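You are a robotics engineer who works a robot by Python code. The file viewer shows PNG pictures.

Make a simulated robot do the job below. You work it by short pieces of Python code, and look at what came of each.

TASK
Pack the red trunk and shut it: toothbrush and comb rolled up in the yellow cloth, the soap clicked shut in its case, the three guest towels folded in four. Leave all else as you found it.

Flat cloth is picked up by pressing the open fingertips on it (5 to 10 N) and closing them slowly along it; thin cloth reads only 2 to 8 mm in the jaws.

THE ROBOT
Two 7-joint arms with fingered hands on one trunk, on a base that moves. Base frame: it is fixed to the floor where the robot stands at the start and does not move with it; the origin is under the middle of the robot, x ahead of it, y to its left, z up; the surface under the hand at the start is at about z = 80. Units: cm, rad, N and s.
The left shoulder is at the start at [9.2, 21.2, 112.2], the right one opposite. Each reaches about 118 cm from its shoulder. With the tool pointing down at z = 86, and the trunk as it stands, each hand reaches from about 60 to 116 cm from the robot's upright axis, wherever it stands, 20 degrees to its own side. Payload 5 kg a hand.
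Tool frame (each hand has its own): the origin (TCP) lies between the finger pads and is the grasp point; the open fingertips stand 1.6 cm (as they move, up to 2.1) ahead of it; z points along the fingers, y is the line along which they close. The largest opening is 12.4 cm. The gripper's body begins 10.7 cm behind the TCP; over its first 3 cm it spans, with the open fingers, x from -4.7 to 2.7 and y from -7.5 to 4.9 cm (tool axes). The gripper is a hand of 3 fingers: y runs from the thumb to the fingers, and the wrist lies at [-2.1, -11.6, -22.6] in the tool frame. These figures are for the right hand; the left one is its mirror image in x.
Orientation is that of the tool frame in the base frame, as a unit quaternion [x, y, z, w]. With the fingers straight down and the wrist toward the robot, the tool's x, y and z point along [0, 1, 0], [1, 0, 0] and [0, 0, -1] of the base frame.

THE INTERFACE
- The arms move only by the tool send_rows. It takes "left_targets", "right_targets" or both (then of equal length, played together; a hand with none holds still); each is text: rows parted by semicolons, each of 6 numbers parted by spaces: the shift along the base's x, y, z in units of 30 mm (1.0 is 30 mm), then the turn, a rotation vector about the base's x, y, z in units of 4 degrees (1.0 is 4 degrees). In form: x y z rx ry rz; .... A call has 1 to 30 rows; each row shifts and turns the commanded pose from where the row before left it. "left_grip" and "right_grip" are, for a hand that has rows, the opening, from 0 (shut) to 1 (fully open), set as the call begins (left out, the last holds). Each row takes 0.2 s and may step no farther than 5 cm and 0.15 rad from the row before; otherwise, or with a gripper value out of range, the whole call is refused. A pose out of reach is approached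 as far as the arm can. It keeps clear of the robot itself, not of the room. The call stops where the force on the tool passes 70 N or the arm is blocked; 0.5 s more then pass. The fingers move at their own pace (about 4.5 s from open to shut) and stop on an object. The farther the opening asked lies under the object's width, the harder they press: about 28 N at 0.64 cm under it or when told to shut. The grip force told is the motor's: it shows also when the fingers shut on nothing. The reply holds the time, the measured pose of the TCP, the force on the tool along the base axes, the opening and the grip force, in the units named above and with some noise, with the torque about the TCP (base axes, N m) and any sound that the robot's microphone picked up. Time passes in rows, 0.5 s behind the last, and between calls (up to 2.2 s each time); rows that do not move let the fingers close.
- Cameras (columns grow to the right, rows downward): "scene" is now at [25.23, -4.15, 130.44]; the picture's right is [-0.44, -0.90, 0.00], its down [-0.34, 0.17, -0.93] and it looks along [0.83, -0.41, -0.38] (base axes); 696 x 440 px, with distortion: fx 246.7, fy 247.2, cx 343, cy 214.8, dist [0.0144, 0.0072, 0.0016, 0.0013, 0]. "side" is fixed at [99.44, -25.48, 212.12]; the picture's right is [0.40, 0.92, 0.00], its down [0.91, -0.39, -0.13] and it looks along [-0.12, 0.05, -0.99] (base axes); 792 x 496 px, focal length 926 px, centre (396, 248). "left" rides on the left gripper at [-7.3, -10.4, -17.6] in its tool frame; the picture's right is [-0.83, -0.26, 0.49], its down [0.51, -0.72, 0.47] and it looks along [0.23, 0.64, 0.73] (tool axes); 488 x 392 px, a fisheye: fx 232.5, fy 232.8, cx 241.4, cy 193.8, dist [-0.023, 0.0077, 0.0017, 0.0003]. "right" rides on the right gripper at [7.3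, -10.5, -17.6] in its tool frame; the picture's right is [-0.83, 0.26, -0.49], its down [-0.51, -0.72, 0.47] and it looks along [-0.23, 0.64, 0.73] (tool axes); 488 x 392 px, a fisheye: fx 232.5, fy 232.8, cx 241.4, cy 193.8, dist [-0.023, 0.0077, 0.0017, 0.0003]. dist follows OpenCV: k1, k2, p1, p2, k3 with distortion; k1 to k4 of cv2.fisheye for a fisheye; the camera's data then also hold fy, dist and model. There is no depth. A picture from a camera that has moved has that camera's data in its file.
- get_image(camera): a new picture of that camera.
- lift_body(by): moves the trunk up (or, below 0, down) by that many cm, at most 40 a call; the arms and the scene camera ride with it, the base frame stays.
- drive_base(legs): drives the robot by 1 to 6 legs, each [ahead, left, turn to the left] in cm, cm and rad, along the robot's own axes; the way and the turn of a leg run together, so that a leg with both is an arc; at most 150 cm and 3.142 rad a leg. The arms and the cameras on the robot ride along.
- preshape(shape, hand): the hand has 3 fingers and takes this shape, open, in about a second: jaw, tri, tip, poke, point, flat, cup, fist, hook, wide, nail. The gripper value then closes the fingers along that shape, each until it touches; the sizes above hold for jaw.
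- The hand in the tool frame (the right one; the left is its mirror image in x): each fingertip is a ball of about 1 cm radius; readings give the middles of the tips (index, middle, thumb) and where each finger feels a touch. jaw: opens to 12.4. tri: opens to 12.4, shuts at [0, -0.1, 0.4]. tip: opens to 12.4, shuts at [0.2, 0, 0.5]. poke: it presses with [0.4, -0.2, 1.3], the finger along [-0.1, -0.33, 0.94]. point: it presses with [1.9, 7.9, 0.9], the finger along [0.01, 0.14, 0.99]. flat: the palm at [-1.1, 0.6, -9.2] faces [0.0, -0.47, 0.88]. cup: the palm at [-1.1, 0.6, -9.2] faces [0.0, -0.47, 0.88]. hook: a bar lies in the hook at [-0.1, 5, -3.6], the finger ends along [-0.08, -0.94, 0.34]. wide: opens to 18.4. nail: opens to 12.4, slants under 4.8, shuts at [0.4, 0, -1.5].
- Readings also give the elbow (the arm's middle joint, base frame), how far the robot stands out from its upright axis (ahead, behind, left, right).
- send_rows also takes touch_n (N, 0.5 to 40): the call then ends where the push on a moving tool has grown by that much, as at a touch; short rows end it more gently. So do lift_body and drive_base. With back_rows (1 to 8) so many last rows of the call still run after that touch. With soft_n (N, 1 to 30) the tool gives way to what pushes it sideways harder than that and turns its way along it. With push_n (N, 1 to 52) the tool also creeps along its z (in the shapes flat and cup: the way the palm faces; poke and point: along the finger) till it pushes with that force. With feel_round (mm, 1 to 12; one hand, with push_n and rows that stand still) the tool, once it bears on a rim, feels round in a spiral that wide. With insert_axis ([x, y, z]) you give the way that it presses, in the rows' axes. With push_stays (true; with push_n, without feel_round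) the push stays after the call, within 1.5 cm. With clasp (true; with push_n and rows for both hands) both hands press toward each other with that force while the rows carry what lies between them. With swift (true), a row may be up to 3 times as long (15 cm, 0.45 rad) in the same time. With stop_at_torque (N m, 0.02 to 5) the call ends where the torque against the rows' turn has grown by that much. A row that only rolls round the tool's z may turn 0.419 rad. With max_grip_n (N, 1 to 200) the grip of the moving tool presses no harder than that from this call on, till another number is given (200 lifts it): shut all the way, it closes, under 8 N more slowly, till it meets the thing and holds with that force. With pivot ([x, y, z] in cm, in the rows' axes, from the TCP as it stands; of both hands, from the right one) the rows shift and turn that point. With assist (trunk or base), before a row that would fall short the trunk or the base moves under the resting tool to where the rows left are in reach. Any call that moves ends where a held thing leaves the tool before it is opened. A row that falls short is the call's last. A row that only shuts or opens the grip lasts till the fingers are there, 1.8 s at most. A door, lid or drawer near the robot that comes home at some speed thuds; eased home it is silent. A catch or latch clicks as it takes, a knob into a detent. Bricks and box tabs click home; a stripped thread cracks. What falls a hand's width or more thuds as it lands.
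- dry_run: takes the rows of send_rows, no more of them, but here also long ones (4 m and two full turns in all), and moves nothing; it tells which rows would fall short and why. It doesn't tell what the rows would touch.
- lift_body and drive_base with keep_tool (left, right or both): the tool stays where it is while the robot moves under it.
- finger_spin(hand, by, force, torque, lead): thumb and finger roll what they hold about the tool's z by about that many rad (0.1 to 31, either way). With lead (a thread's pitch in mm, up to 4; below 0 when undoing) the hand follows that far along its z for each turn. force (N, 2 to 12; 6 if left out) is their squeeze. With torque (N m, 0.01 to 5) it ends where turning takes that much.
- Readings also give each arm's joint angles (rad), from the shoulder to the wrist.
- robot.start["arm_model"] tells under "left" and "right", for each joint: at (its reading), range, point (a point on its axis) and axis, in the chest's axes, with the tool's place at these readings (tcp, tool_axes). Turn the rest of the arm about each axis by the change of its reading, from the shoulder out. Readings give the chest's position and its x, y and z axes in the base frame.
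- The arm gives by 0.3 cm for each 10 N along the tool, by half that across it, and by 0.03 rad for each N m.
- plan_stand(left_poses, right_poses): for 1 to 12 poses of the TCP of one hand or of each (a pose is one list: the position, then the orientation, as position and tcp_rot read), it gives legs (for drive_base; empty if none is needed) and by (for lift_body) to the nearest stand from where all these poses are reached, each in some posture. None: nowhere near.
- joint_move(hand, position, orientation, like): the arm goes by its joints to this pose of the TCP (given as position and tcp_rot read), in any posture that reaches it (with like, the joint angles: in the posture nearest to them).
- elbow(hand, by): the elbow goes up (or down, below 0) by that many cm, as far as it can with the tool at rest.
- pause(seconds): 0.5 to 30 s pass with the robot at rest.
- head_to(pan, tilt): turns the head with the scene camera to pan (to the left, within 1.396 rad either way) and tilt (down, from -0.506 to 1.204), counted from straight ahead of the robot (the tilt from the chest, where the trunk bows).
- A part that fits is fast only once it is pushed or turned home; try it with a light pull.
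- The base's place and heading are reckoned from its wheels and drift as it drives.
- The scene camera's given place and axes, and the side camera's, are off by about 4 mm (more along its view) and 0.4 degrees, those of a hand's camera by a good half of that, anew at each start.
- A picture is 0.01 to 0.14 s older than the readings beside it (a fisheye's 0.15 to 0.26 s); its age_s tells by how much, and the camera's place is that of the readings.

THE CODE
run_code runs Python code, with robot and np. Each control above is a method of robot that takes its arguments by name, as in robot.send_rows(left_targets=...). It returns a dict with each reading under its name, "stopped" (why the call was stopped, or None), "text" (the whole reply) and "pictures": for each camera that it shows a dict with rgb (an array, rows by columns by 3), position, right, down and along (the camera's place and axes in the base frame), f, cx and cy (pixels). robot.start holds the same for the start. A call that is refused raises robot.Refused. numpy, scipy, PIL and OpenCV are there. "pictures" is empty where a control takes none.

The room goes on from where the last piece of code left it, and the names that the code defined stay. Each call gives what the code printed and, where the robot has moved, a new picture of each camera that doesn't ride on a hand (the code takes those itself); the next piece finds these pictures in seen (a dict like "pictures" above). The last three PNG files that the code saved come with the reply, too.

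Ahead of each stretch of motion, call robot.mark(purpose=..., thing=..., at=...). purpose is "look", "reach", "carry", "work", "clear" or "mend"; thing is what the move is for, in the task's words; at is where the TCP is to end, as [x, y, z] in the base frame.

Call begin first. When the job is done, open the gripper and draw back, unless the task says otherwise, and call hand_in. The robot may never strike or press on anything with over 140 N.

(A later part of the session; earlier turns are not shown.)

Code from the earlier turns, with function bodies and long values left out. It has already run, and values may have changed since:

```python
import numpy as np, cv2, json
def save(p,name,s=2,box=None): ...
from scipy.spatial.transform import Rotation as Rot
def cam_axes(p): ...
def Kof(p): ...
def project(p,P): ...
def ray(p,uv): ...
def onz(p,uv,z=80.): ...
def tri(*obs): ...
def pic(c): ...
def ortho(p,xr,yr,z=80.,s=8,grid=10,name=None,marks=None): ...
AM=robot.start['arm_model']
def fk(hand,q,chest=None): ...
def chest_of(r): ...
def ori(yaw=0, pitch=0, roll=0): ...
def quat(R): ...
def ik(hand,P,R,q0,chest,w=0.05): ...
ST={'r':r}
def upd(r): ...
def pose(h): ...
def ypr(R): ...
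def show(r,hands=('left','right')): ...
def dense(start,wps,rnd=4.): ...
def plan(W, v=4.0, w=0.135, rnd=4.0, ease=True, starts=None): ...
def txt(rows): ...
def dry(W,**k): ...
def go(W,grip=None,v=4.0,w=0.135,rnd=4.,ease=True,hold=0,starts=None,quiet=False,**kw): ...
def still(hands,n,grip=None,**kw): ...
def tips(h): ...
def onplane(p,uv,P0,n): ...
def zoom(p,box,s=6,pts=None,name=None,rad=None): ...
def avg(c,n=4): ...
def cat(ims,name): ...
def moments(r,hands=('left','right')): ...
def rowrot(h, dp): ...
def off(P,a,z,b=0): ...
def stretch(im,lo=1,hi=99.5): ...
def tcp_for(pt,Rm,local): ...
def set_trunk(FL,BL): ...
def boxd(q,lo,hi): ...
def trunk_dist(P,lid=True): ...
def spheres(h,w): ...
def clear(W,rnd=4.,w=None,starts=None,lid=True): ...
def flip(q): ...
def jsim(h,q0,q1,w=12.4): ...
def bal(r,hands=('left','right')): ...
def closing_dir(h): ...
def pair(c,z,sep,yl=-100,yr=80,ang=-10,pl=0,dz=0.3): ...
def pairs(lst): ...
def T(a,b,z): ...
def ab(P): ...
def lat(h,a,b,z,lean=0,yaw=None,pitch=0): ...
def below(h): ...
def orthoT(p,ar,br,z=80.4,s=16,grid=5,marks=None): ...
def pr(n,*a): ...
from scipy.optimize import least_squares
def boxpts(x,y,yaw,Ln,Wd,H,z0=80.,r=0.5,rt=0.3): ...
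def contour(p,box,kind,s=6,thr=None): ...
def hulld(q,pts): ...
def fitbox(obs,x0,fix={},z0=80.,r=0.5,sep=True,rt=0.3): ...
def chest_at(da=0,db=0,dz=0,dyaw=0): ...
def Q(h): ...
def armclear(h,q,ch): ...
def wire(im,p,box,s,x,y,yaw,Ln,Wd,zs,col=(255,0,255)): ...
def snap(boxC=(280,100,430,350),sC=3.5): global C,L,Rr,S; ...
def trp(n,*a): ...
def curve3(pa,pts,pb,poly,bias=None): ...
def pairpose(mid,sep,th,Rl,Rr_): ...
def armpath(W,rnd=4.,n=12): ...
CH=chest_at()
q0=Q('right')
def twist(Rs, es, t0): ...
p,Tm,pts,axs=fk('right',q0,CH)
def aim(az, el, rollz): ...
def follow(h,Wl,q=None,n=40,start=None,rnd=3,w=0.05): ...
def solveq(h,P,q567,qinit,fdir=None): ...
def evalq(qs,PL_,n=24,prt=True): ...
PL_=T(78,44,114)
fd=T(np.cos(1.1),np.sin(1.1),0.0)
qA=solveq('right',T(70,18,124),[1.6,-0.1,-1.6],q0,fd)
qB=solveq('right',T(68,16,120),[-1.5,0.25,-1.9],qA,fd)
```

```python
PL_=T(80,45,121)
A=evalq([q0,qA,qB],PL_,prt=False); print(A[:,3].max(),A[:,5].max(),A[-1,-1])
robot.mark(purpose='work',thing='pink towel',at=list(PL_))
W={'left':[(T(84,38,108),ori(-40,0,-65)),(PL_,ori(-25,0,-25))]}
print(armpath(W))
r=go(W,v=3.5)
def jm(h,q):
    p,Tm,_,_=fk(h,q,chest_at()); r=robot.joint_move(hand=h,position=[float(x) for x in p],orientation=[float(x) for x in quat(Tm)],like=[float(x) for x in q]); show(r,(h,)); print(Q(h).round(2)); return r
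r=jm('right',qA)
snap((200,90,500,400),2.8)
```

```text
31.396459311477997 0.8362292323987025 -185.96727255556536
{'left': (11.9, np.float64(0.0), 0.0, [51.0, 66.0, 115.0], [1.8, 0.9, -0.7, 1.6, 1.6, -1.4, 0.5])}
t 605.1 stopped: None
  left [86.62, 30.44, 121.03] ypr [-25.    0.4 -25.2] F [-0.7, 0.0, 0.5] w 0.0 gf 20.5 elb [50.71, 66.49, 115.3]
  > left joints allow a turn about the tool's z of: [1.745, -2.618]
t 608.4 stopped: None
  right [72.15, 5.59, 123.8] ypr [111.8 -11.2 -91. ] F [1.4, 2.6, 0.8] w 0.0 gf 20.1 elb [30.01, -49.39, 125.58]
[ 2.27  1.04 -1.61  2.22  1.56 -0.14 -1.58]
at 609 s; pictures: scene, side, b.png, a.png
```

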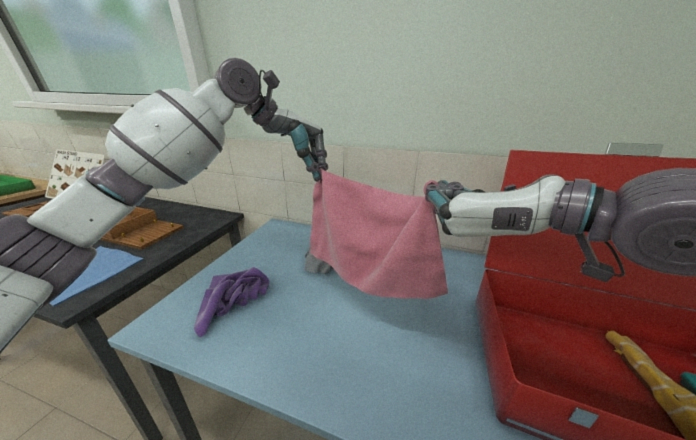

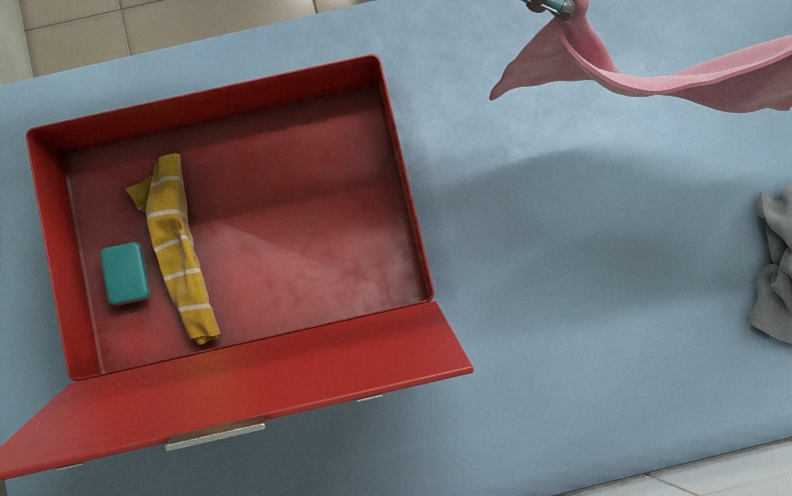

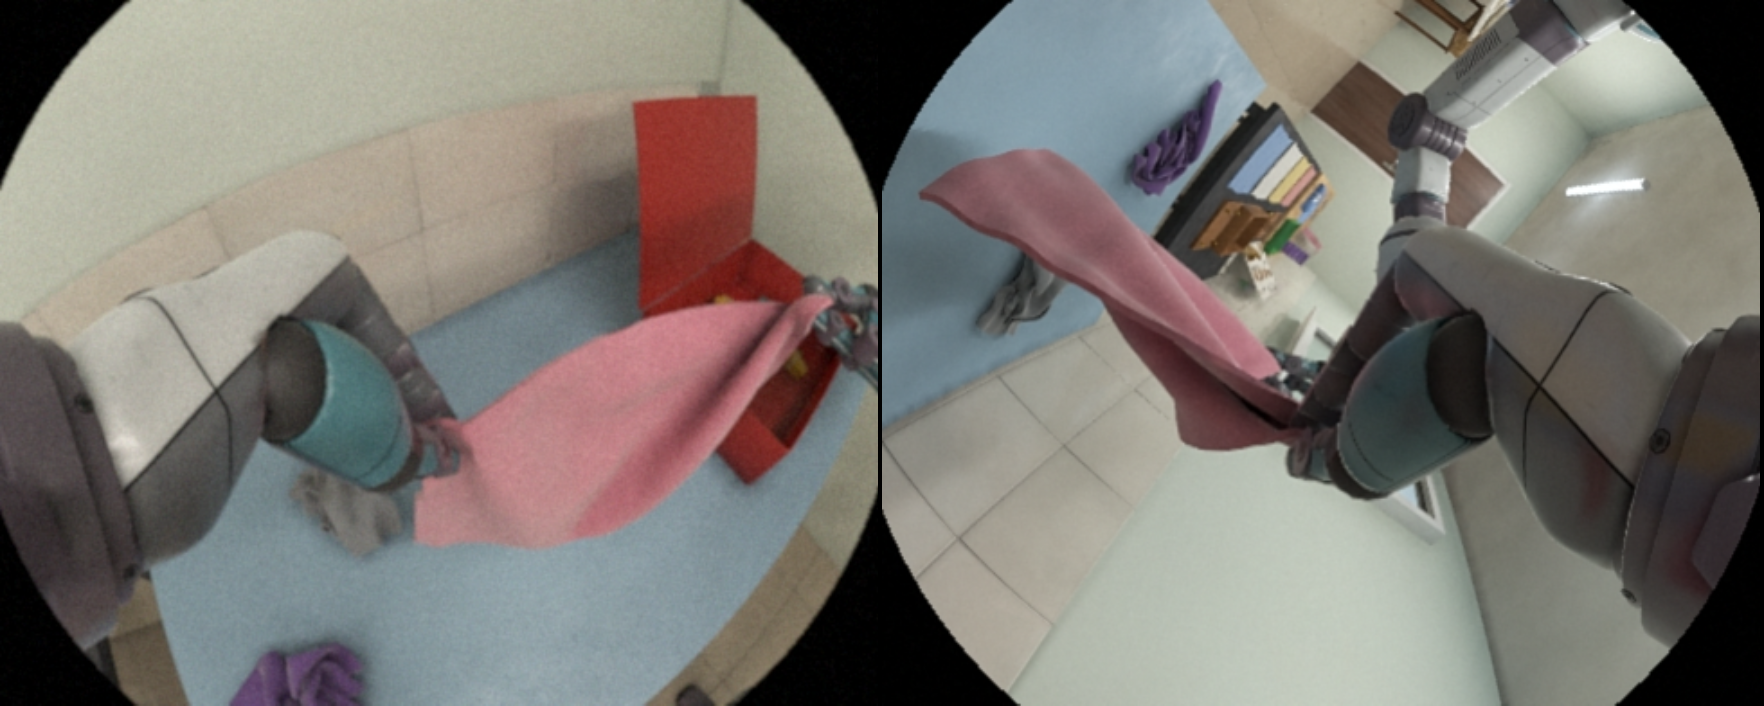

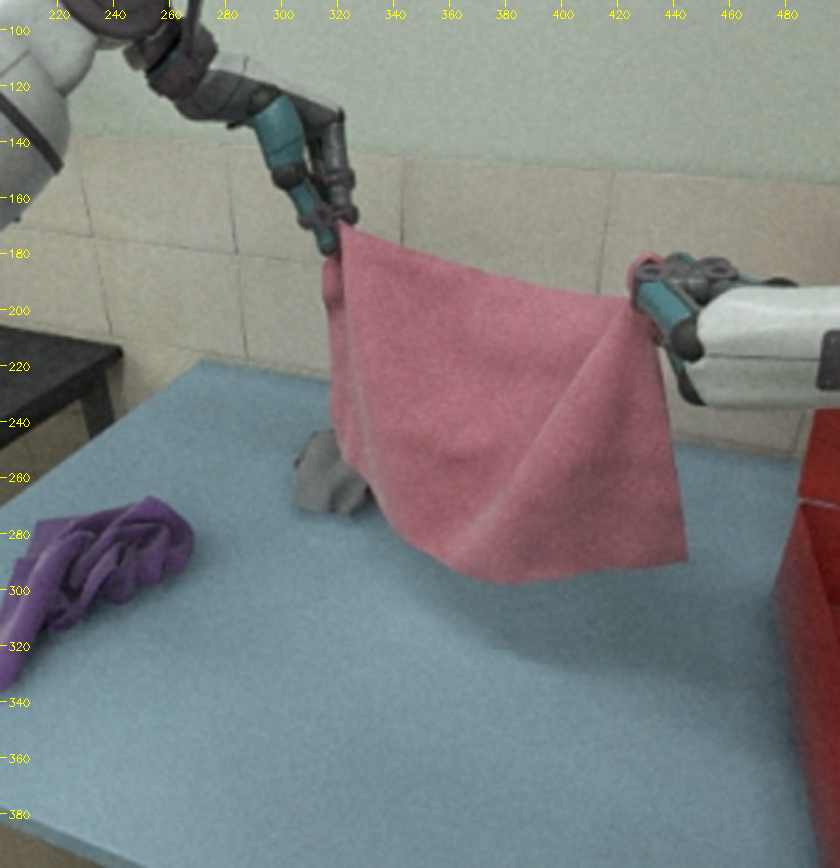

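```python
S=avg('side',2); C=avg('scene',3); L=avg('left',3); Rr=avg('right',2)
cat([zoom(S,(520,0,640,100),7),zoom(C,(405,170,465,225),12)],'a.png')
g=lambda im: np.clip((im/255.)**0.7*270,0,255).astype(np.uint8)
cat([zoom(L,(410,140,488,215),9),g(zoom(Rr,(160,185,270,280),7))],'b.png')
```

```text
at 612 s; pictures: a.png, b.png
```

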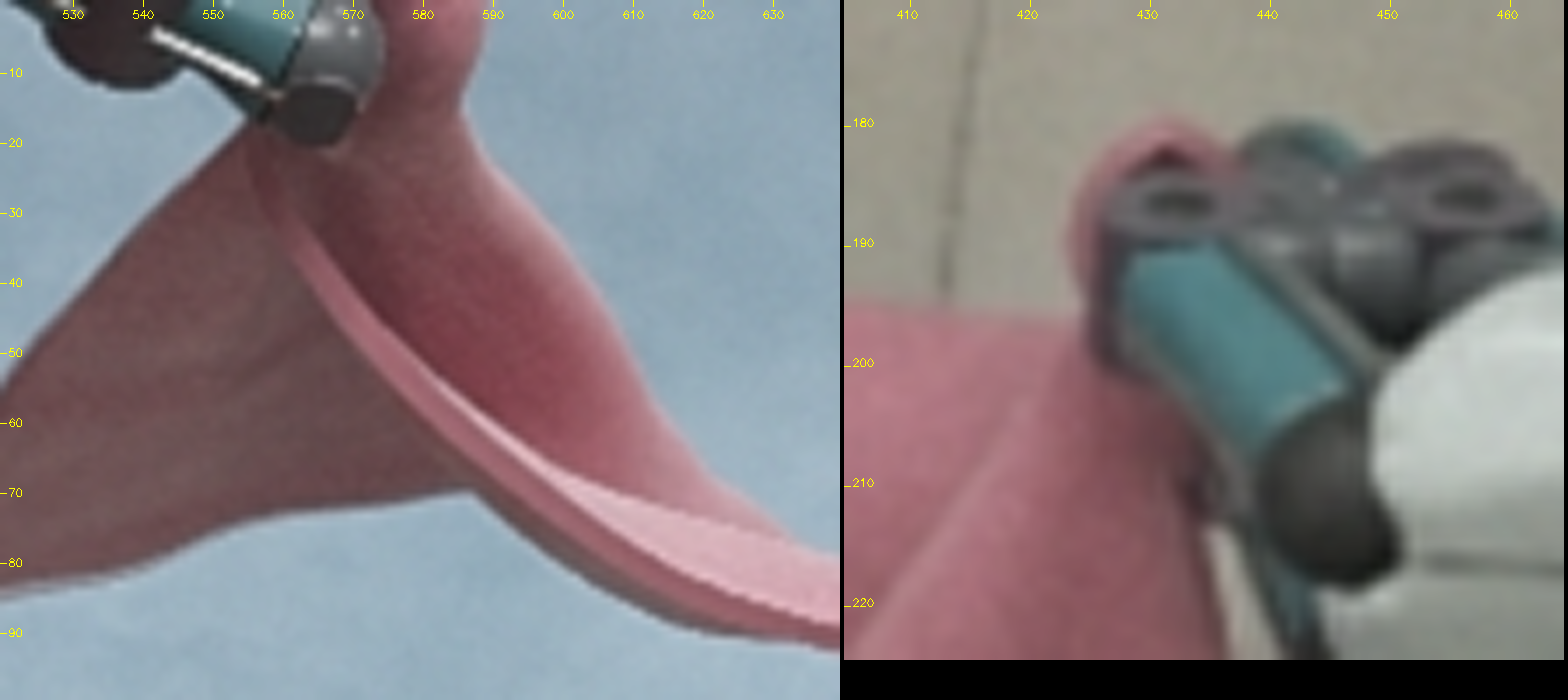

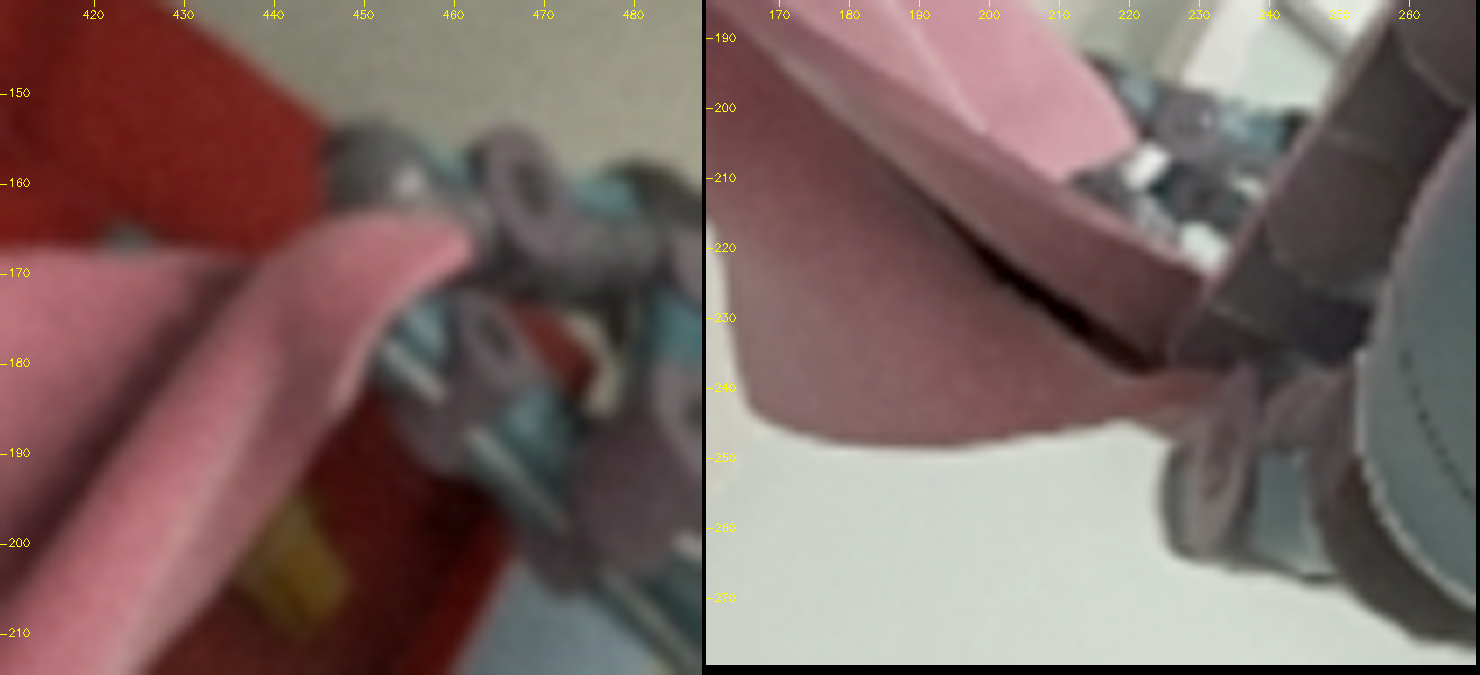

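```python
import inspect
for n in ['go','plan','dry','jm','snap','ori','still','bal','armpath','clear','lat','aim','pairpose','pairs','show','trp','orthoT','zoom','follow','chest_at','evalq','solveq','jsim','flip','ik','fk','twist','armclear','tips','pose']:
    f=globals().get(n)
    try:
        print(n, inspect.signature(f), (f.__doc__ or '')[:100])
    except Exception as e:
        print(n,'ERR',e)
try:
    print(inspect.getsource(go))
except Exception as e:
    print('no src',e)
show(ST['r'])
snap()
```

```text
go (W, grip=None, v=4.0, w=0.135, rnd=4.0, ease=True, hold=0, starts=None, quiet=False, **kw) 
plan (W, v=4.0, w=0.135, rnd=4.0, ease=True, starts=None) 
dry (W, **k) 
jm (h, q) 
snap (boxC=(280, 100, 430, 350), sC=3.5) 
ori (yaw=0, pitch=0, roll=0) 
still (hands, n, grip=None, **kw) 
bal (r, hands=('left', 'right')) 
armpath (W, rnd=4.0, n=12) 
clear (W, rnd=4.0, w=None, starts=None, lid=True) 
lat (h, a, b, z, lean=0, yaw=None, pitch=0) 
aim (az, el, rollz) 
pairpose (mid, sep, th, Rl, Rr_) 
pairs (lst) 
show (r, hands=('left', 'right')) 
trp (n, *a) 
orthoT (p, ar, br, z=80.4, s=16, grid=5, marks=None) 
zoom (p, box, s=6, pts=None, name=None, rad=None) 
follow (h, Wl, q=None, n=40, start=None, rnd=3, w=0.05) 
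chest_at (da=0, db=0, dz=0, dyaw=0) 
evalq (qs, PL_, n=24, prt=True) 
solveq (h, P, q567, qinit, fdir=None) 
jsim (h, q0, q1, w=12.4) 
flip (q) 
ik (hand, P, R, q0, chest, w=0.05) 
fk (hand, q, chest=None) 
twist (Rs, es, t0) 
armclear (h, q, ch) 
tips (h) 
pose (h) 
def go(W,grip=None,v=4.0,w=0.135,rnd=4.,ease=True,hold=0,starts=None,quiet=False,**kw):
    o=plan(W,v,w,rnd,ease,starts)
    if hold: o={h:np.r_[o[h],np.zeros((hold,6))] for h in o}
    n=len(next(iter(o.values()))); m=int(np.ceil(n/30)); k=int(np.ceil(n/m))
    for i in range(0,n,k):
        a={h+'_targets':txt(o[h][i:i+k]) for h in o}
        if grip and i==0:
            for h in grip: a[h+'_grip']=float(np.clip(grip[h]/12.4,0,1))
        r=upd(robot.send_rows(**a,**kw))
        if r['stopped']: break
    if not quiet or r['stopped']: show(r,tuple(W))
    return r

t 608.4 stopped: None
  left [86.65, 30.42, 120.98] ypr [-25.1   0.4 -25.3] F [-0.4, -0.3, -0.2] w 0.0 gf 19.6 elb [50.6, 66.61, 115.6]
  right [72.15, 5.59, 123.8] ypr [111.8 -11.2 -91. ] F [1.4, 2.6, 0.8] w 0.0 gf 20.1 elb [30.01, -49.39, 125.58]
at 614 s; pictures: b.png, a.png
```

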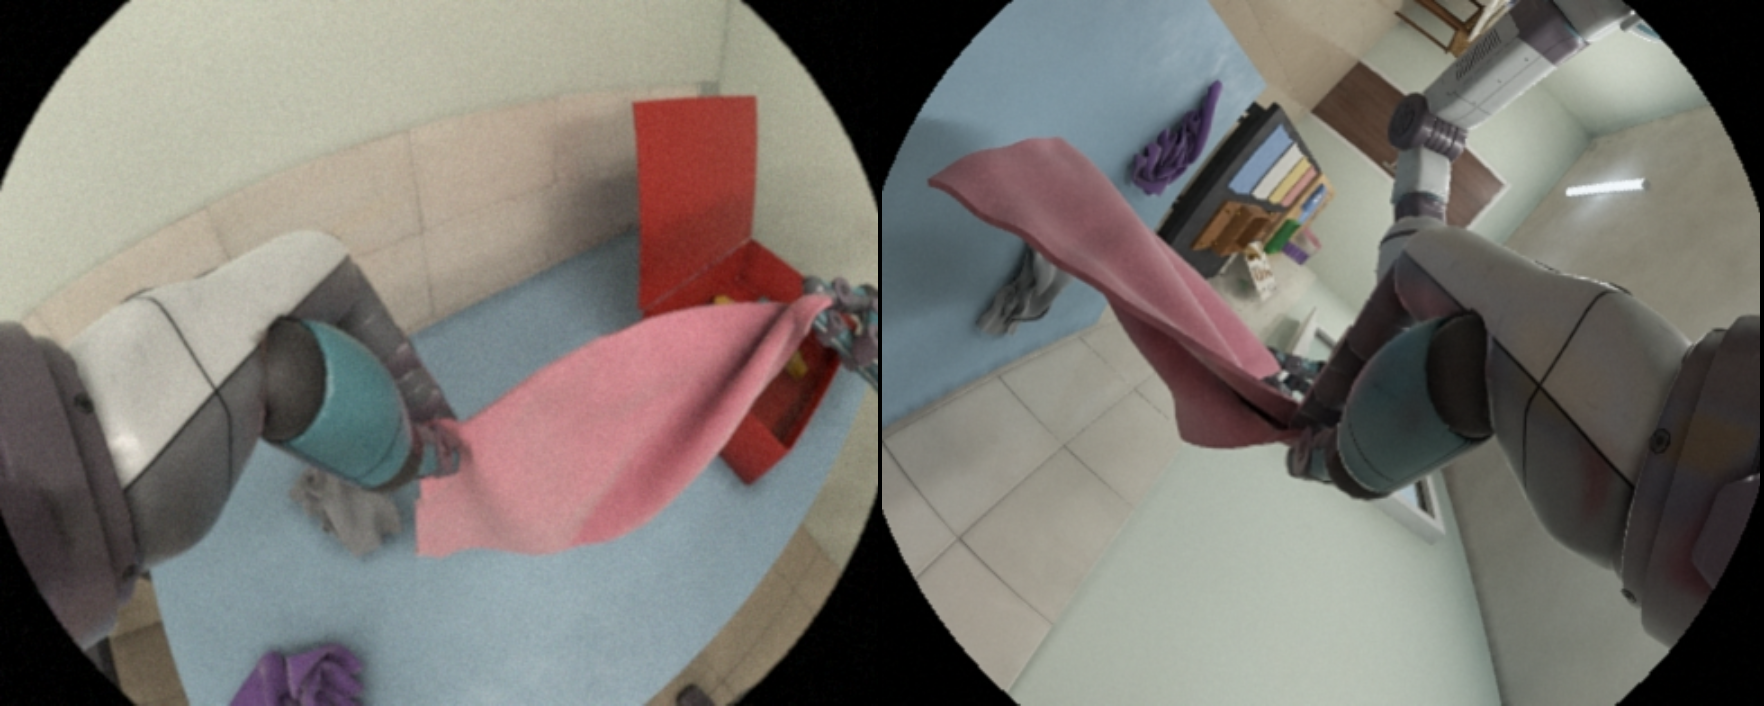

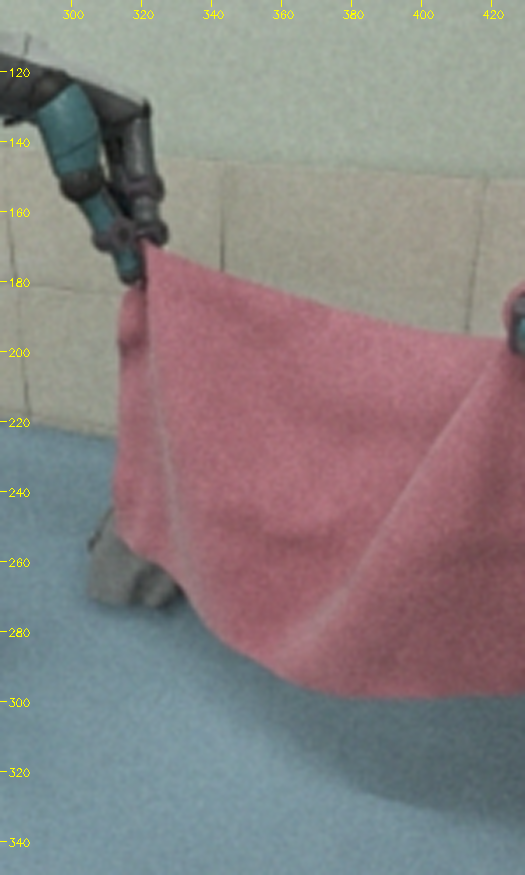

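```python
A=evalq([Q('right'),qB],pose('left')[0])
S_=avg('side'); C_=avg('scene')
from PIL import Image
Image.fromarray(np.r_[np.pad(S_['rgb'],((0,0),(0,0),(0,0))),np.pad(C_['rgb'],((0,0),(0,96),(0,0)))]).resize((1188,1404)).save('a.png')
```

```text
[[  70.1   18.   123.8   28.9   -0.     0.6    0.8   30.   -49.4  125.5    0. ]
 [  71.8   17.1  127.1   29.7    0.1    0.7    0.7   29.7  -49.5  125.6  -21. ]
 [  71.7   16.8  130.    30.8    0.     0.8    0.6   29.5  -49.6  125.7  -46.3]
 [  70.2   17.2  131.8   31.4   -0.     0.9    0.5   29.2  -49.7  125.8  -75.8]
 [  68.1   17.8  131.7   31.6   -0.1    0.8    0.5   28.9  -49.8  125.9 -104.5]
 [  66.3   18.3  129.9   31.3   -0.1    0.8    0.6   28.7  -49.9  126.  -128.4]
 [  65.6   18.3  126.6   30.9   -0.     0.7    0.7   28.4  -50.   126.1 -147.9]
 [  66.5   17.3  122.6   30.9    0.2    0.6    0.8   28.2  -50.2  126.1 -164.8]]
at 617 s; pictures: a.png
```

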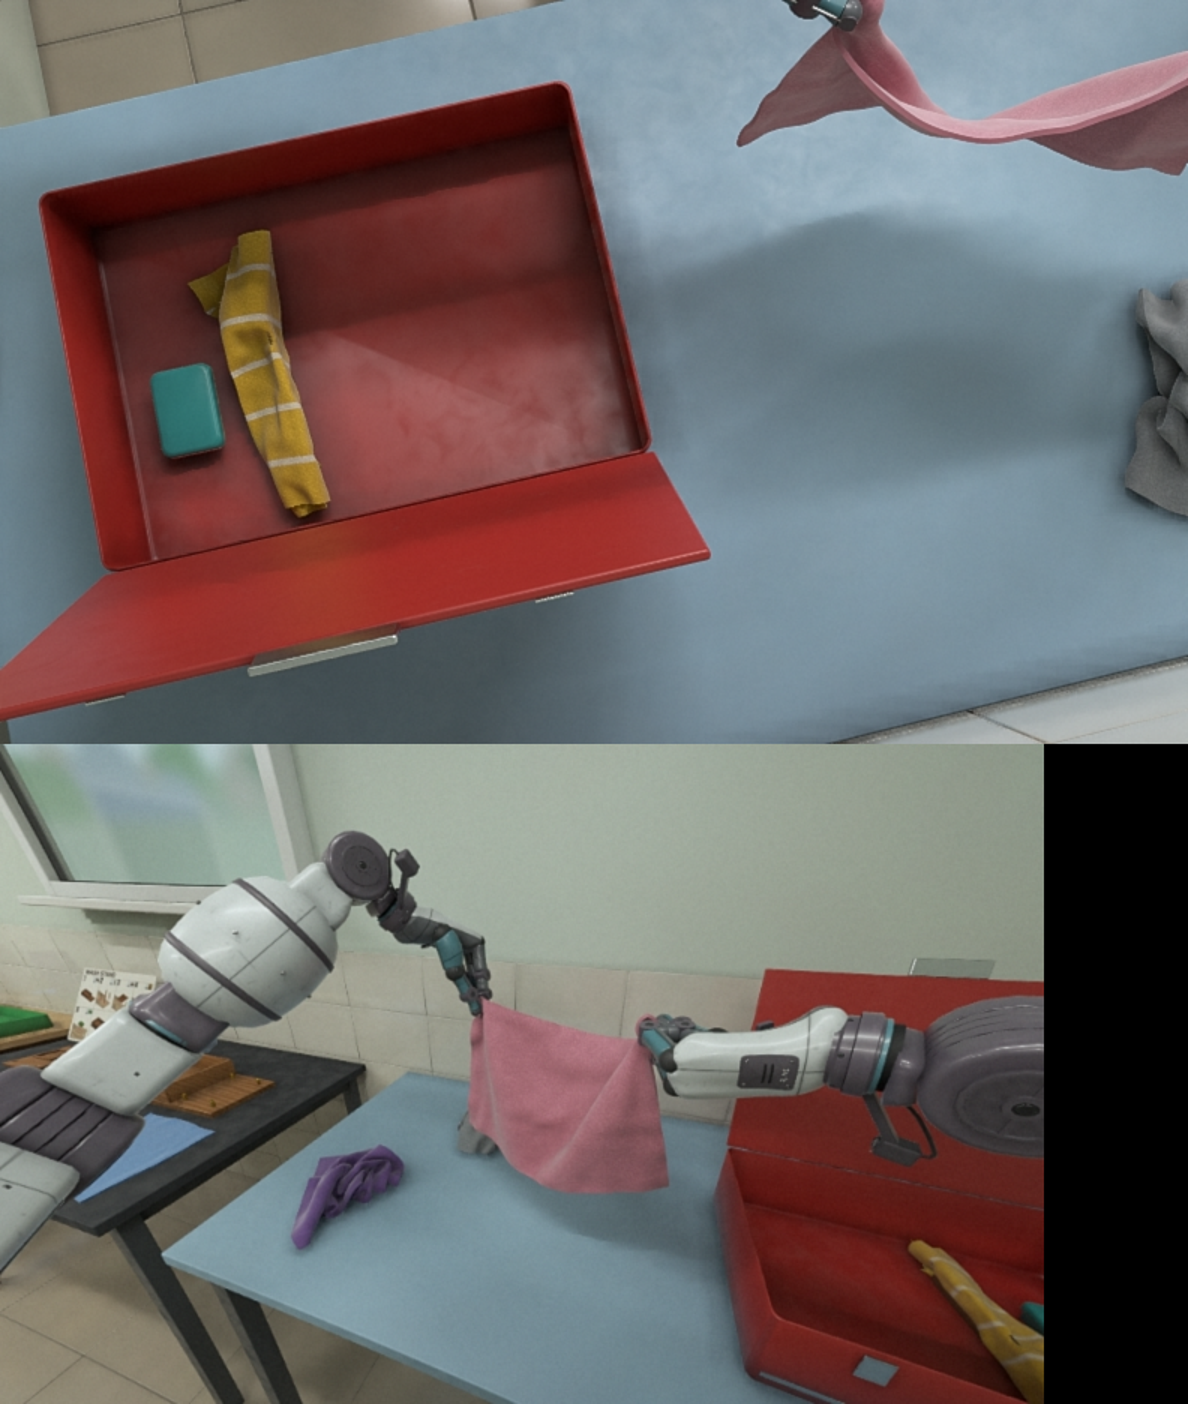

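```python
p,_,_,_=fk('right',qB,chest_at())
robot.mark(purpose='work',thing='pink guest towel',at=[float(x) for x in p])
jm('right',qB)
snap((280,100,500,330),4)
```

```text
Traceback (most recent call last):
  File "code178", line 3, in <module>
    jm('right',qB)
    ~~^^^^^^^^^^^^
  File "code173", line 8, in jm
    p,Tm,_,_=fk(h,q,chest_at()); r=robot.joint_move(hand=h,position=[float(x) for x in p],orientation=[float(x) for x in quat(Tm)],like=[float(x) for x in q]); show(r,(h,)); print(Q(h).round(2)); return r
                                   ~~~~~~~~~~~~~~~~^^^^^^^^^^^^^^^^^^^^^^^^^^^^^^^^^^^^^^^^^^^^^^^^^^^^^^^^^^^^^^^^^^^^^^^^^^^^^^^^^^^^^^^^^^^^^^^^^^^^^^^^^^^
Refused: it found no way there; nothing moved
at 617 s; pictures: scene, side
```

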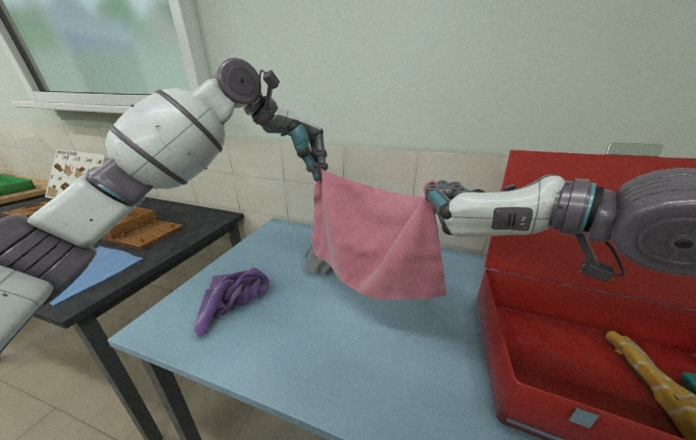

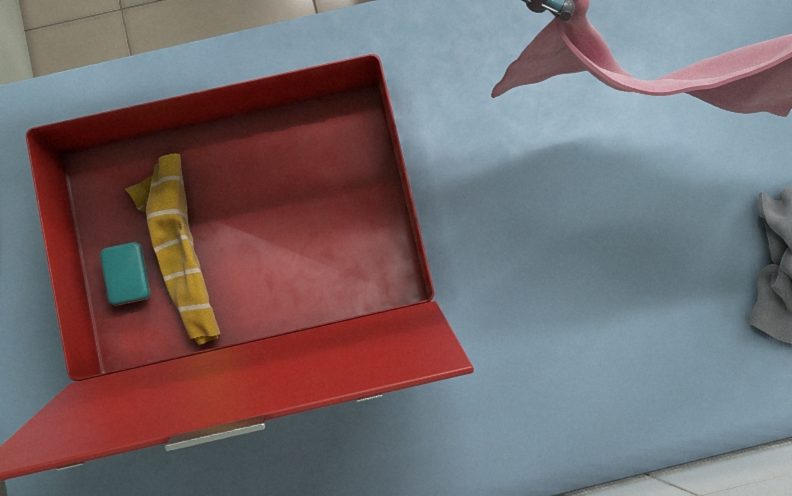

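```python
print(np.array(AM['right']['range']).round(2))
CH=chest_at()
q0=Q('right'); print(q0)
def jpath(h,qs,n=8):
    W=[]
    for qa,qb in zip(qs[:-1],qs[1:]):
        for t in np.linspace(0,1,n+1)[1:]:
            p,Tm,_,_=fk(h,qa+(qb-qa)*t,chest_at()); W.append((p,Tm))
    return W
W={'right':jpath('right',[q0,qB],12)}
dry(W,rnd=0)
print(ypr(W['right'][-1][1]),ab(W['right'][-1][0]),W['right'][-1][0][2])
Wf={'right':W['right']+[(T(64,17,118),ori(-10,0,15))]}
dry(Wf,rnd=0)
np.set_printoptions(linewidth=200,suppress=True)
print(follow('right',Wf['right'],n=53,rnd=0)[::2].round(2))
```

```text
[[-1.15  2.97]
 [-0.4   2.57]
 [-2.57  2.57]
 [ 0.03  2.51]
 [-2.86  2.86]
 [-2.01  2.01]
 [-3.    3.  ]]
[ 2.271  1.042 -1.611  2.22   1.557 -0.143 -1.576]
27 rows: every row is in reach
right fingertips at the last pose, as now bent (base frame): [[70.0, 4.6, 120.2], [69.5, -2.9, 122.0], [68.5, 4.4, 119.6]]
[ 2.6  7.7 64.6] [68.  16.1] 120.0775618812848
34 rows: right hand would fall short: row 22, 23, 24, 25, 26, 27 (row 22: joint 1 at its end (1 is at the shoulder); short by 0.4 cm and 0.087 rad; another posture of the arm reaches the last pose; with assist the robot looks for a place from which the rows are in reach)
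right fingertips at the last pose, as now bent (base frame): [[66.3, 6.0, 117.6], [65.1, 2.7, 124.5], [64.7, 5.8, 117.5]]
[[  0.     2.27   1.04  -1.61   2.22   1.54  -0.14  -1.56   0.    30.01 -49.36 125.57]
 [  0.5    2.26   1.04  -1.6    2.22   1.42  -0.13  -1.59   0.    29.95 -49.42 125.35]
 [  1.     2.25   1.05  -1.59   2.21   1.33  -0.12  -1.63   0.    29.93 -49.46 125.04]
 [  1.5    2.24   1.05  -1.58   2.21   1.24  -0.12  -1.69   0.    29.88 -49.51 124.75]
 [  2.     2.23   1.05  -1.58   2.21   1.16  -0.1   -1.76   0.    29.83 -49.55 124.65]
 [  2.5    2.24   1.05  -1.58   2.2    1.09  -0.08  -1.83   0.    29.73 -49.59 124.69]
 [  3.     2.25   1.05  -1.59   2.2    1.03  -0.06  -1.9    0.    29.63 -49.62 124.89]
 [  3.5    2.26   1.06  -1.61   2.2    0.96  -0.04  -1.97   0.    29.5  -49.65 125.17]
 [  4.     2.28   1.06  -1.63   2.19   0.89  -0.02  -2.04   0.    29.39 -49.67 125.55]
 [  4.5    2.3    1.06  -1.66   2.19   0.82   0.01  -2.11   0.    29.25 -49.69 125.97]
 [  5.     2.32   1.06  -1.69   2.18   0.75   0.03  -2.18   0.    29.12 -49.69 126.43]
 [  5.5    2.34   1.06  -1.72   2.18   0.68   0.05  -2.24   0.    28.98 -49.69 126.92]
 [  6.     2.37   1.06  -1.75   2.18   0.61   0.06  -2.31   0.    28.85 -49.67 127.42]
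 [  6.5    2.39   1.06  -1.78   2.17   0.54   0.08  -2.37   0.    28.71 -49.65 127.97]
 [  7.     2.42   1.06  -1.81   2.17   0.47   0.09  -2.43   0.    28.58 -49.61 128.51]
 [  7.5    2.44   1.05  -1.85   2.16   0.39   0.1   -2.5    0.    28.45 -49.56 129.1 ]
 [  8.     2.47   1.05  -1.88   2.16   0.32   0.11  -2.56   0.    28.32 -49.5  129.69]
 [  8.5    2.5    1.05  -1.92   2.16   0.25   0.12  -2.62   0.    28.19 -49.42 130.34]
 [  9.     2.53   1.05  -1.95   2.15   0.17   0.12  -2.68   0.    28.07 -49.32 130.99]
 [  9.5    2.56   1.04  -1.99   2.15   0.1    0.11  -2.74   0.    27.94 -49.2  131.73]
 [ 10.     2.59   1.03  -2.03   2.15   0.03   0.11  -2.8    0.    27.83 -49.05 132.45]
 [ 10.5    2.63   1.03  -2.08   2.14  -0.04   0.1   -2.86   0.    27.71 -48.86 133.3 ]
 [ 11.     2.66   1.02  -2.12   2.14  -0.11   0.08  -2.92   0.    27.6  -48.65 134.14]
 [ 11.5    2.7    1.01  -2.17   2.13  -0.18   0.06  -2.98   0.    27.49 -48.38 135.13]
 [ 12.     2.73   1.    -2.22   2.13  -0.31   0.03  -2.98   0.    27.41 -48.09 136.02]
 [ 12.5    2.84   0.91  -2.12   2.2   -1.74   0.55  -1.51   0.    28.23 -45.47 141.07]
 [ 13.     2.95   0.68  -2.09   2.19  -1.67   0.98  -1.46   0.    31.75 -37.57 149.3 ]]
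at 619 s; pictures: scene, side
```

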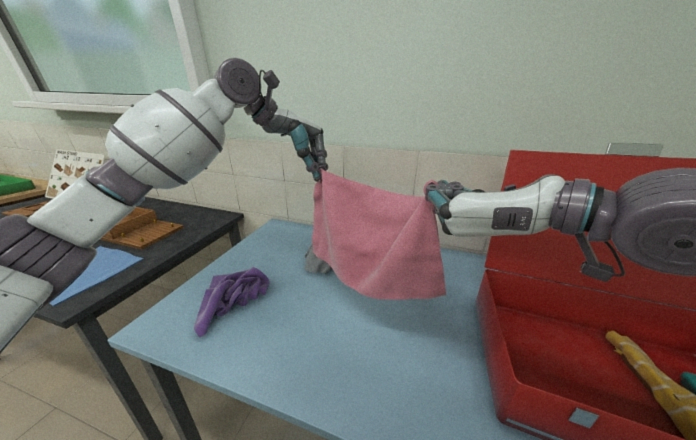

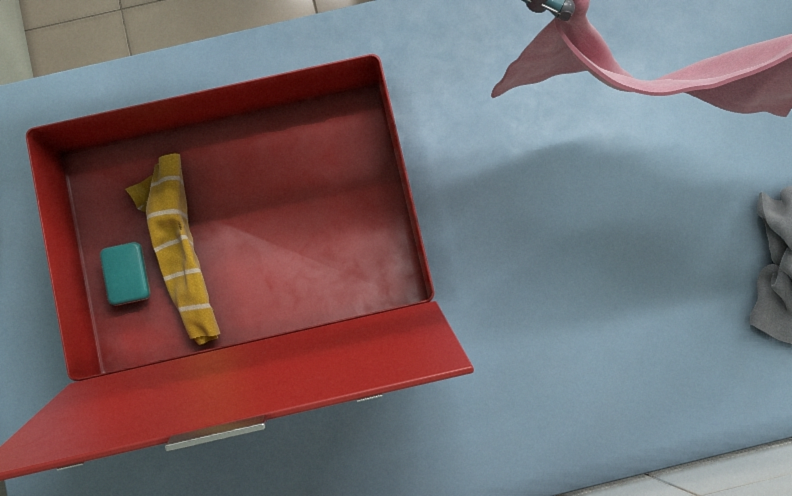

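```python
PL_=pose('left')[0]
for q6 in (0.5,-0.5):
    qs=[q0]
    for q5,q7,P in ((1.2,-1.6,T(70,18,124)),(0.5,-1.6,T(69,18,124)),(-0.2,-1.6,T(68,18,124)),(-0.9,-1.6,T(67,18,123)),(-1.6,-1.6,T(66,18,121))):
        q6_=q6 if q5>-1.5 else 0.55
        qs.append(solveq('right',P,[q5,q6_,q7],qs[-1]))
    print(np.array(qs).round(2))
    A=evalq(qs,PL_,n=6,prt=True)
    print([ypr(fk('right',q,CH)[1]).tolist() for q in qs])
    Wf={'right':jpath('right',qs,3)+[(T(64,17,116),ori(-10,0,25))]}
    dry(Wf,rnd=0)
    print(follow('right',Wf['right'],n=49,rnd=0)[::3].round(2))
```

```text
[[ 2.27  1.04 -1.61  2.22  1.56 -0.14 -1.58]
 [ 2.14  1.02 -1.75  2.15  1.2   0.5  -1.6 ]
 [ 2.16  1.02 -1.73  2.06  0.5   0.5  -1.6 ]
 [ 2.21  1.03 -1.67  2.01 -0.2   0.5  -1.6 ]
 [ 2.27  1.03 -1.62  2.05 -0.9   0.5  -1.6 ]
 [ 2.3   1.04 -1.58  2.16 -1.6   0.55 -1.6 ]]
[[  70.2   18.   123.8   28.9   -0.     0.6    0.8   30.   -49.4  125.6    0. ]
 [  71.3   18.4  124.3   28.2    0.3    0.6    0.7   30.9  -49.1  123.2    7. ]
 [  70.    18.   124.    29.     0.4    0.6    0.7   31.4  -48.9  121.6    9.3]
 [  69.2   18.1  124.6   29.3    0.4    0.6    0.7   31.3  -49.   121.9  -15.7]
 [  69.    18.   124.    29.3    0.4    0.6    0.7   31.3  -49.   122.1  -34.6]
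 [  67.8   18.2  124.3   29.6    0.4    0.6    0.7   31.1  -49.   123.1  -61.2]
 [  68.    18.   124.    29.7    0.3    0.6    0.7   31.   -49.   123.8  -81. ]
 [  66.8   18.3  123.2   29.9    0.4    0.6    0.7   30.6  -49.1  124.8 -106.5]
 [  67.    18.   123.    30.1    0.4    0.6    0.7   30.4  -49.2  125.5 -125.2]
 [  65.8   18.2  121.2   30.3    0.4    0.6    0.7   30.2  -49.2  126.1 -147.4]]
[[111.8, -11.1, -91.0], [114.6, -3.7, -118.6], [103.8, -38.1, -145.0], [54.2, -58.6, 152.4], [6.7, -37.6, 90.4], [-0.7, -3.9, 60.4]]
33 rows: every row is in reach
right fingertips at the last pose, as now bent (base frame): [[66.4, 6.1, 115.7], [64.9, 1.6, 121.9], [64.7, 5.9, 115.5]]
[[  0.     2.27   1.04  -1.61   2.22   1.54  -0.14  -1.56   0.    30.01 -49.36 125.57]
 [  1.     2.24   1.03  -1.67   2.2    1.45   0.08  -1.6    0.    30.51 -49.21 124.6 ]
 [  2.     2.19   1.03  -1.71   2.17   1.32   0.29  -1.59   0.    30.99 -49.08 123.07]
 [  3.     2.13   1.02  -1.74   2.15   1.19   0.5   -1.6    0.    31.34 -48.95 121.36]
 [  4.     2.19   1.02  -1.79   2.12   1.     0.52  -1.63   0.    31.43 -48.86 122.75]
 [  5.     2.24   1.01  -1.84   2.09   0.82   0.54  -1.67   0.    31.5  -48.73 124.14]
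 [  6.     2.29   1.    -1.9    2.06   0.66   0.54  -1.73   0.    31.55 -48.57 125.51]
 [  7.     2.36   1.    -1.94   2.04   0.5    0.54  -1.8    0.    31.42 -48.41 127.27]
 [  8.     2.43   0.99  -1.98   2.02   0.35   0.53  -1.88   0.    31.2  -48.21 129.04]
 [  9.     2.49   0.98  -2.02   2.01   0.21   0.5   -1.95   0.    30.91 -47.97 130.82]
 [ 10.     2.56   0.97  -2.07   2.02   0.06   0.46  -2.03   0.    30.45 -47.7  132.73]
 [ 11.     2.64   0.96  -2.12   2.03  -0.08   0.41  -2.11   0.    29.9  -47.35 134.73]
 [ 12.     2.72   0.95  -2.18   2.05  -0.22   0.35  -2.18   0.    29.22 -46.89 136.9 ]
 [ 13.     2.81   0.92  -2.26   2.09  -0.36   0.28  -2.25   0.    28.6  -46.04 139.56]
 [ 14.     2.91   0.88  -2.35   2.12  -0.48   0.18  -2.31   0.    27.81 -44.74 142.77]
 [ 15.     2.95   0.87  -2.37   2.16  -1.17   0.12  -1.84   0.    27.13 -44.42 143.86]
 [ 16.     2.95   0.74  -2.18   2.25  -1.79   0.79  -1.32   0.    30.32 -40.   147.63]]
[[ 2.27  1.04 -1.61  2.22  1.56 -0.14 -1.58]
 [ 2.32  0.99 -1.56  2.27  1.2  -0.5  -1.6 ]
 [ 2.25  1.02 -1.63  2.36  0.5  -0.5  -1.6 ]
 [ 2.17  1.03 -1.71  2.36 -0.2  -0.5  -1.6 ]
 [ 2.11  1.03 -1.78  2.27 -0.9  -0.5  -1.6 ]
 [ 2.3   1.04 -1.58  2.16 -1.6   0.55 -1.6 ]]
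[[  70.2   18.   123.8   28.9   -0.     0.6    0.8   30.   -49.4  125.6    0. ]
 [  69.6   18.4  123.4   28.7   -0.2    0.6    0.8   31.1  -48.7  126.6  -23.5]
 [  70.    18.   124.    29.    -0.3    0.6    0.8   31.8  -48.2  127.4  -38.3]
 [  70.1   17.7  123.7   29.2   -0.3    0.6    0.8   31.5  -48.6  126.   -60. ]
 [  69.    18.   124.    29.3   -0.3    0.6    0.8   31.2  -48.8  125.1  -72. ]
 [  69.    17.8  124.1   29.5   -0.3    0.6    0.7   31.1  -49.   123.6  -93.1]
 [  68.    18.   124.    29.7   -0.3    0.6    0.7   31.   -49.1  122.5 -105.3]
 [  67.9   17.8  124.    30.    -0.3    0.6    0.7   31.1  -49.1  121.4 -128.2]
 [  67.    18.   123.    30.1   -0.3    0.6    0.7   31.1  -49.1  120.6 -141. ]
 [  62.4   21.9  122.8   29.1    0.1    0.8    0.6   30.7  -49.2  124.2 -153.9]]
[[111.8, -11.1, -91.0], [106.6, -41.7, -96.5], [70.7, -59.2, -144.2], [24.2, -50.3, 159.5], [4.5, -24.9, 129.0], [-0.7, -3.9, 60.4]]
33 rows: every row is in reach
right fingertips at the last pose, as now bent (base frame): [[66.3, 6.1, 115.7], [64.9, 1.6, 121.9], [64.7, 5.9, 115.5]]
[[  0.     2.27   1.04  -1.61   2.22   1.54  -0.14  -1.56   0.    30.01 -49.36 125.57]
 [  1.     2.31   1.03  -1.63   2.24   1.44  -0.25  -1.58   0.    30.5  -48.96 126.78]
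 [  2.     2.35   1.01  -1.63   2.25   1.31  -0.36  -1.57   0.    30.97 -48.55 127.86]
 [  3.     2.38   0.99  -1.63   2.27   1.19  -0.47  -1.57   0.    31.4  -48.13 128.89]
 [  4.     2.32   1.    -1.62   2.3    0.95  -0.49  -1.58   0.    31.46 -48.37 127.34]
 [  5.     2.26   1.01  -1.6    2.33   0.74  -0.5   -1.61   0.    31.46 -48.61 125.65]
 [  6.     2.2    1.02  -1.58   2.36   0.53  -0.51  -1.65   0.    31.36 -48.83 123.91]
 [  7.     2.13   1.02  -1.56   2.36   0.34  -0.52  -1.7    0.    31.32 -48.95 122.05]
 [  8.     2.06   1.03  -1.54   2.36   0.14  -0.51  -1.75   0.    31.15 -49.06 120.18]
 [  9.     1.99   1.03  -1.51   2.36  -0.05  -0.49  -1.81   0.    30.85 -49.14 118.27]
 [ 10.     1.92   1.03  -1.48   2.33  -0.24  -0.46  -1.86   0.    30.62 -49.12 116.46]
 [ 11.     1.84   1.03  -1.43   2.3   -0.45  -0.42  -1.9    0.    30.26 -49.06 114.51]
 [ 12.     1.75   1.03  -1.37   2.27  -0.67  -0.36  -1.93   0.    29.75 -48.94 112.3 ]
 [ 13.     2.01   1.03  -1.53   2.24  -0.7   -0.08  -2.07   0.    30.76 -49.22 118.83]
 [ 14.     2.49   1.    -1.94   2.2   -0.79   0.07  -2.12   0.    30.15 -48.4  130.69]
 [ 15.     2.95   0.87  -2.37   2.16  -1.17   0.12  -1.84   0.    27.13 -44.42 143.86]
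 [ 16.     2.95   0.74  -2.18   2.25  -1.79   0.79  -1.32   0.    30.32 -40.   147.63]]
at 623 s; pictures: scene, side
```

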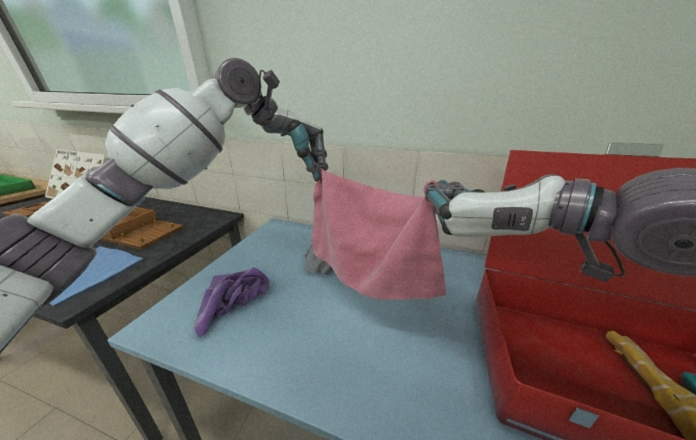

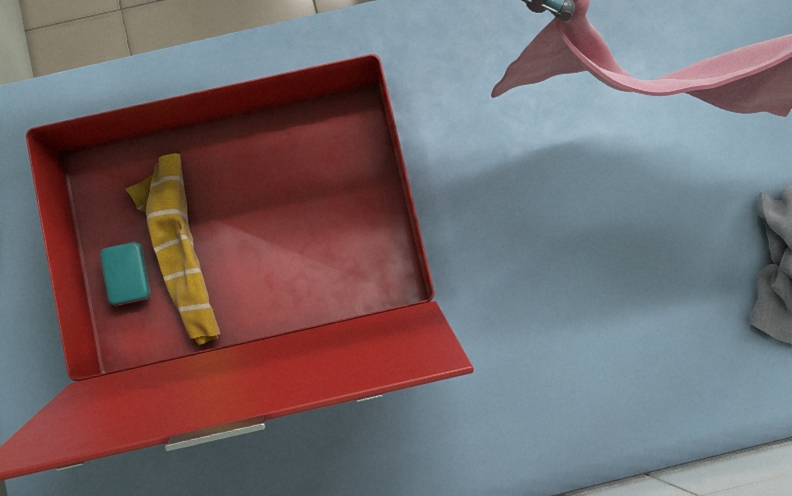

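```python
qs=[q0]
for q5,q7,P in ((1.1,-1.6,T(70,18,124)),(0.5,-1.6,T(69,18,124)),(-0.2,-1.6,T(68,18,124)),(-0.9,-1.6,T(67,18,123)),(-1.6,-1.6,T(66,18,121))):
    qs.append(solveq('right',P,[q5,0.5,q7],qs[-1]))
Wf={'right':jpath('right',qs,3)}
robot.mark(purpose='work',thing='pink guest towel',at=[float(x) for x in Wf['right'][-1][0]])
r=go(Wf,rnd=0,w=0.14)
print(Q('right').round(2))
snap((280,100,500,330),4)
```

```text
t 629.0 stopped: None
  right [68.06, 6.21, 121.02] ypr [-0.5 -3.  62.7] F [0.5, -1.2, -0.3] w 0.0 gf 19.5 elb [27.12, -45.19, 142.49]
  > right joints allow a turn about the tool's z of: [5.76, -0.698]
[ 2.92  0.9  -2.35  2.17 -1.22  0.09 -1.81]
at 629 s; pictures: scene, side, b.png, a.png
```

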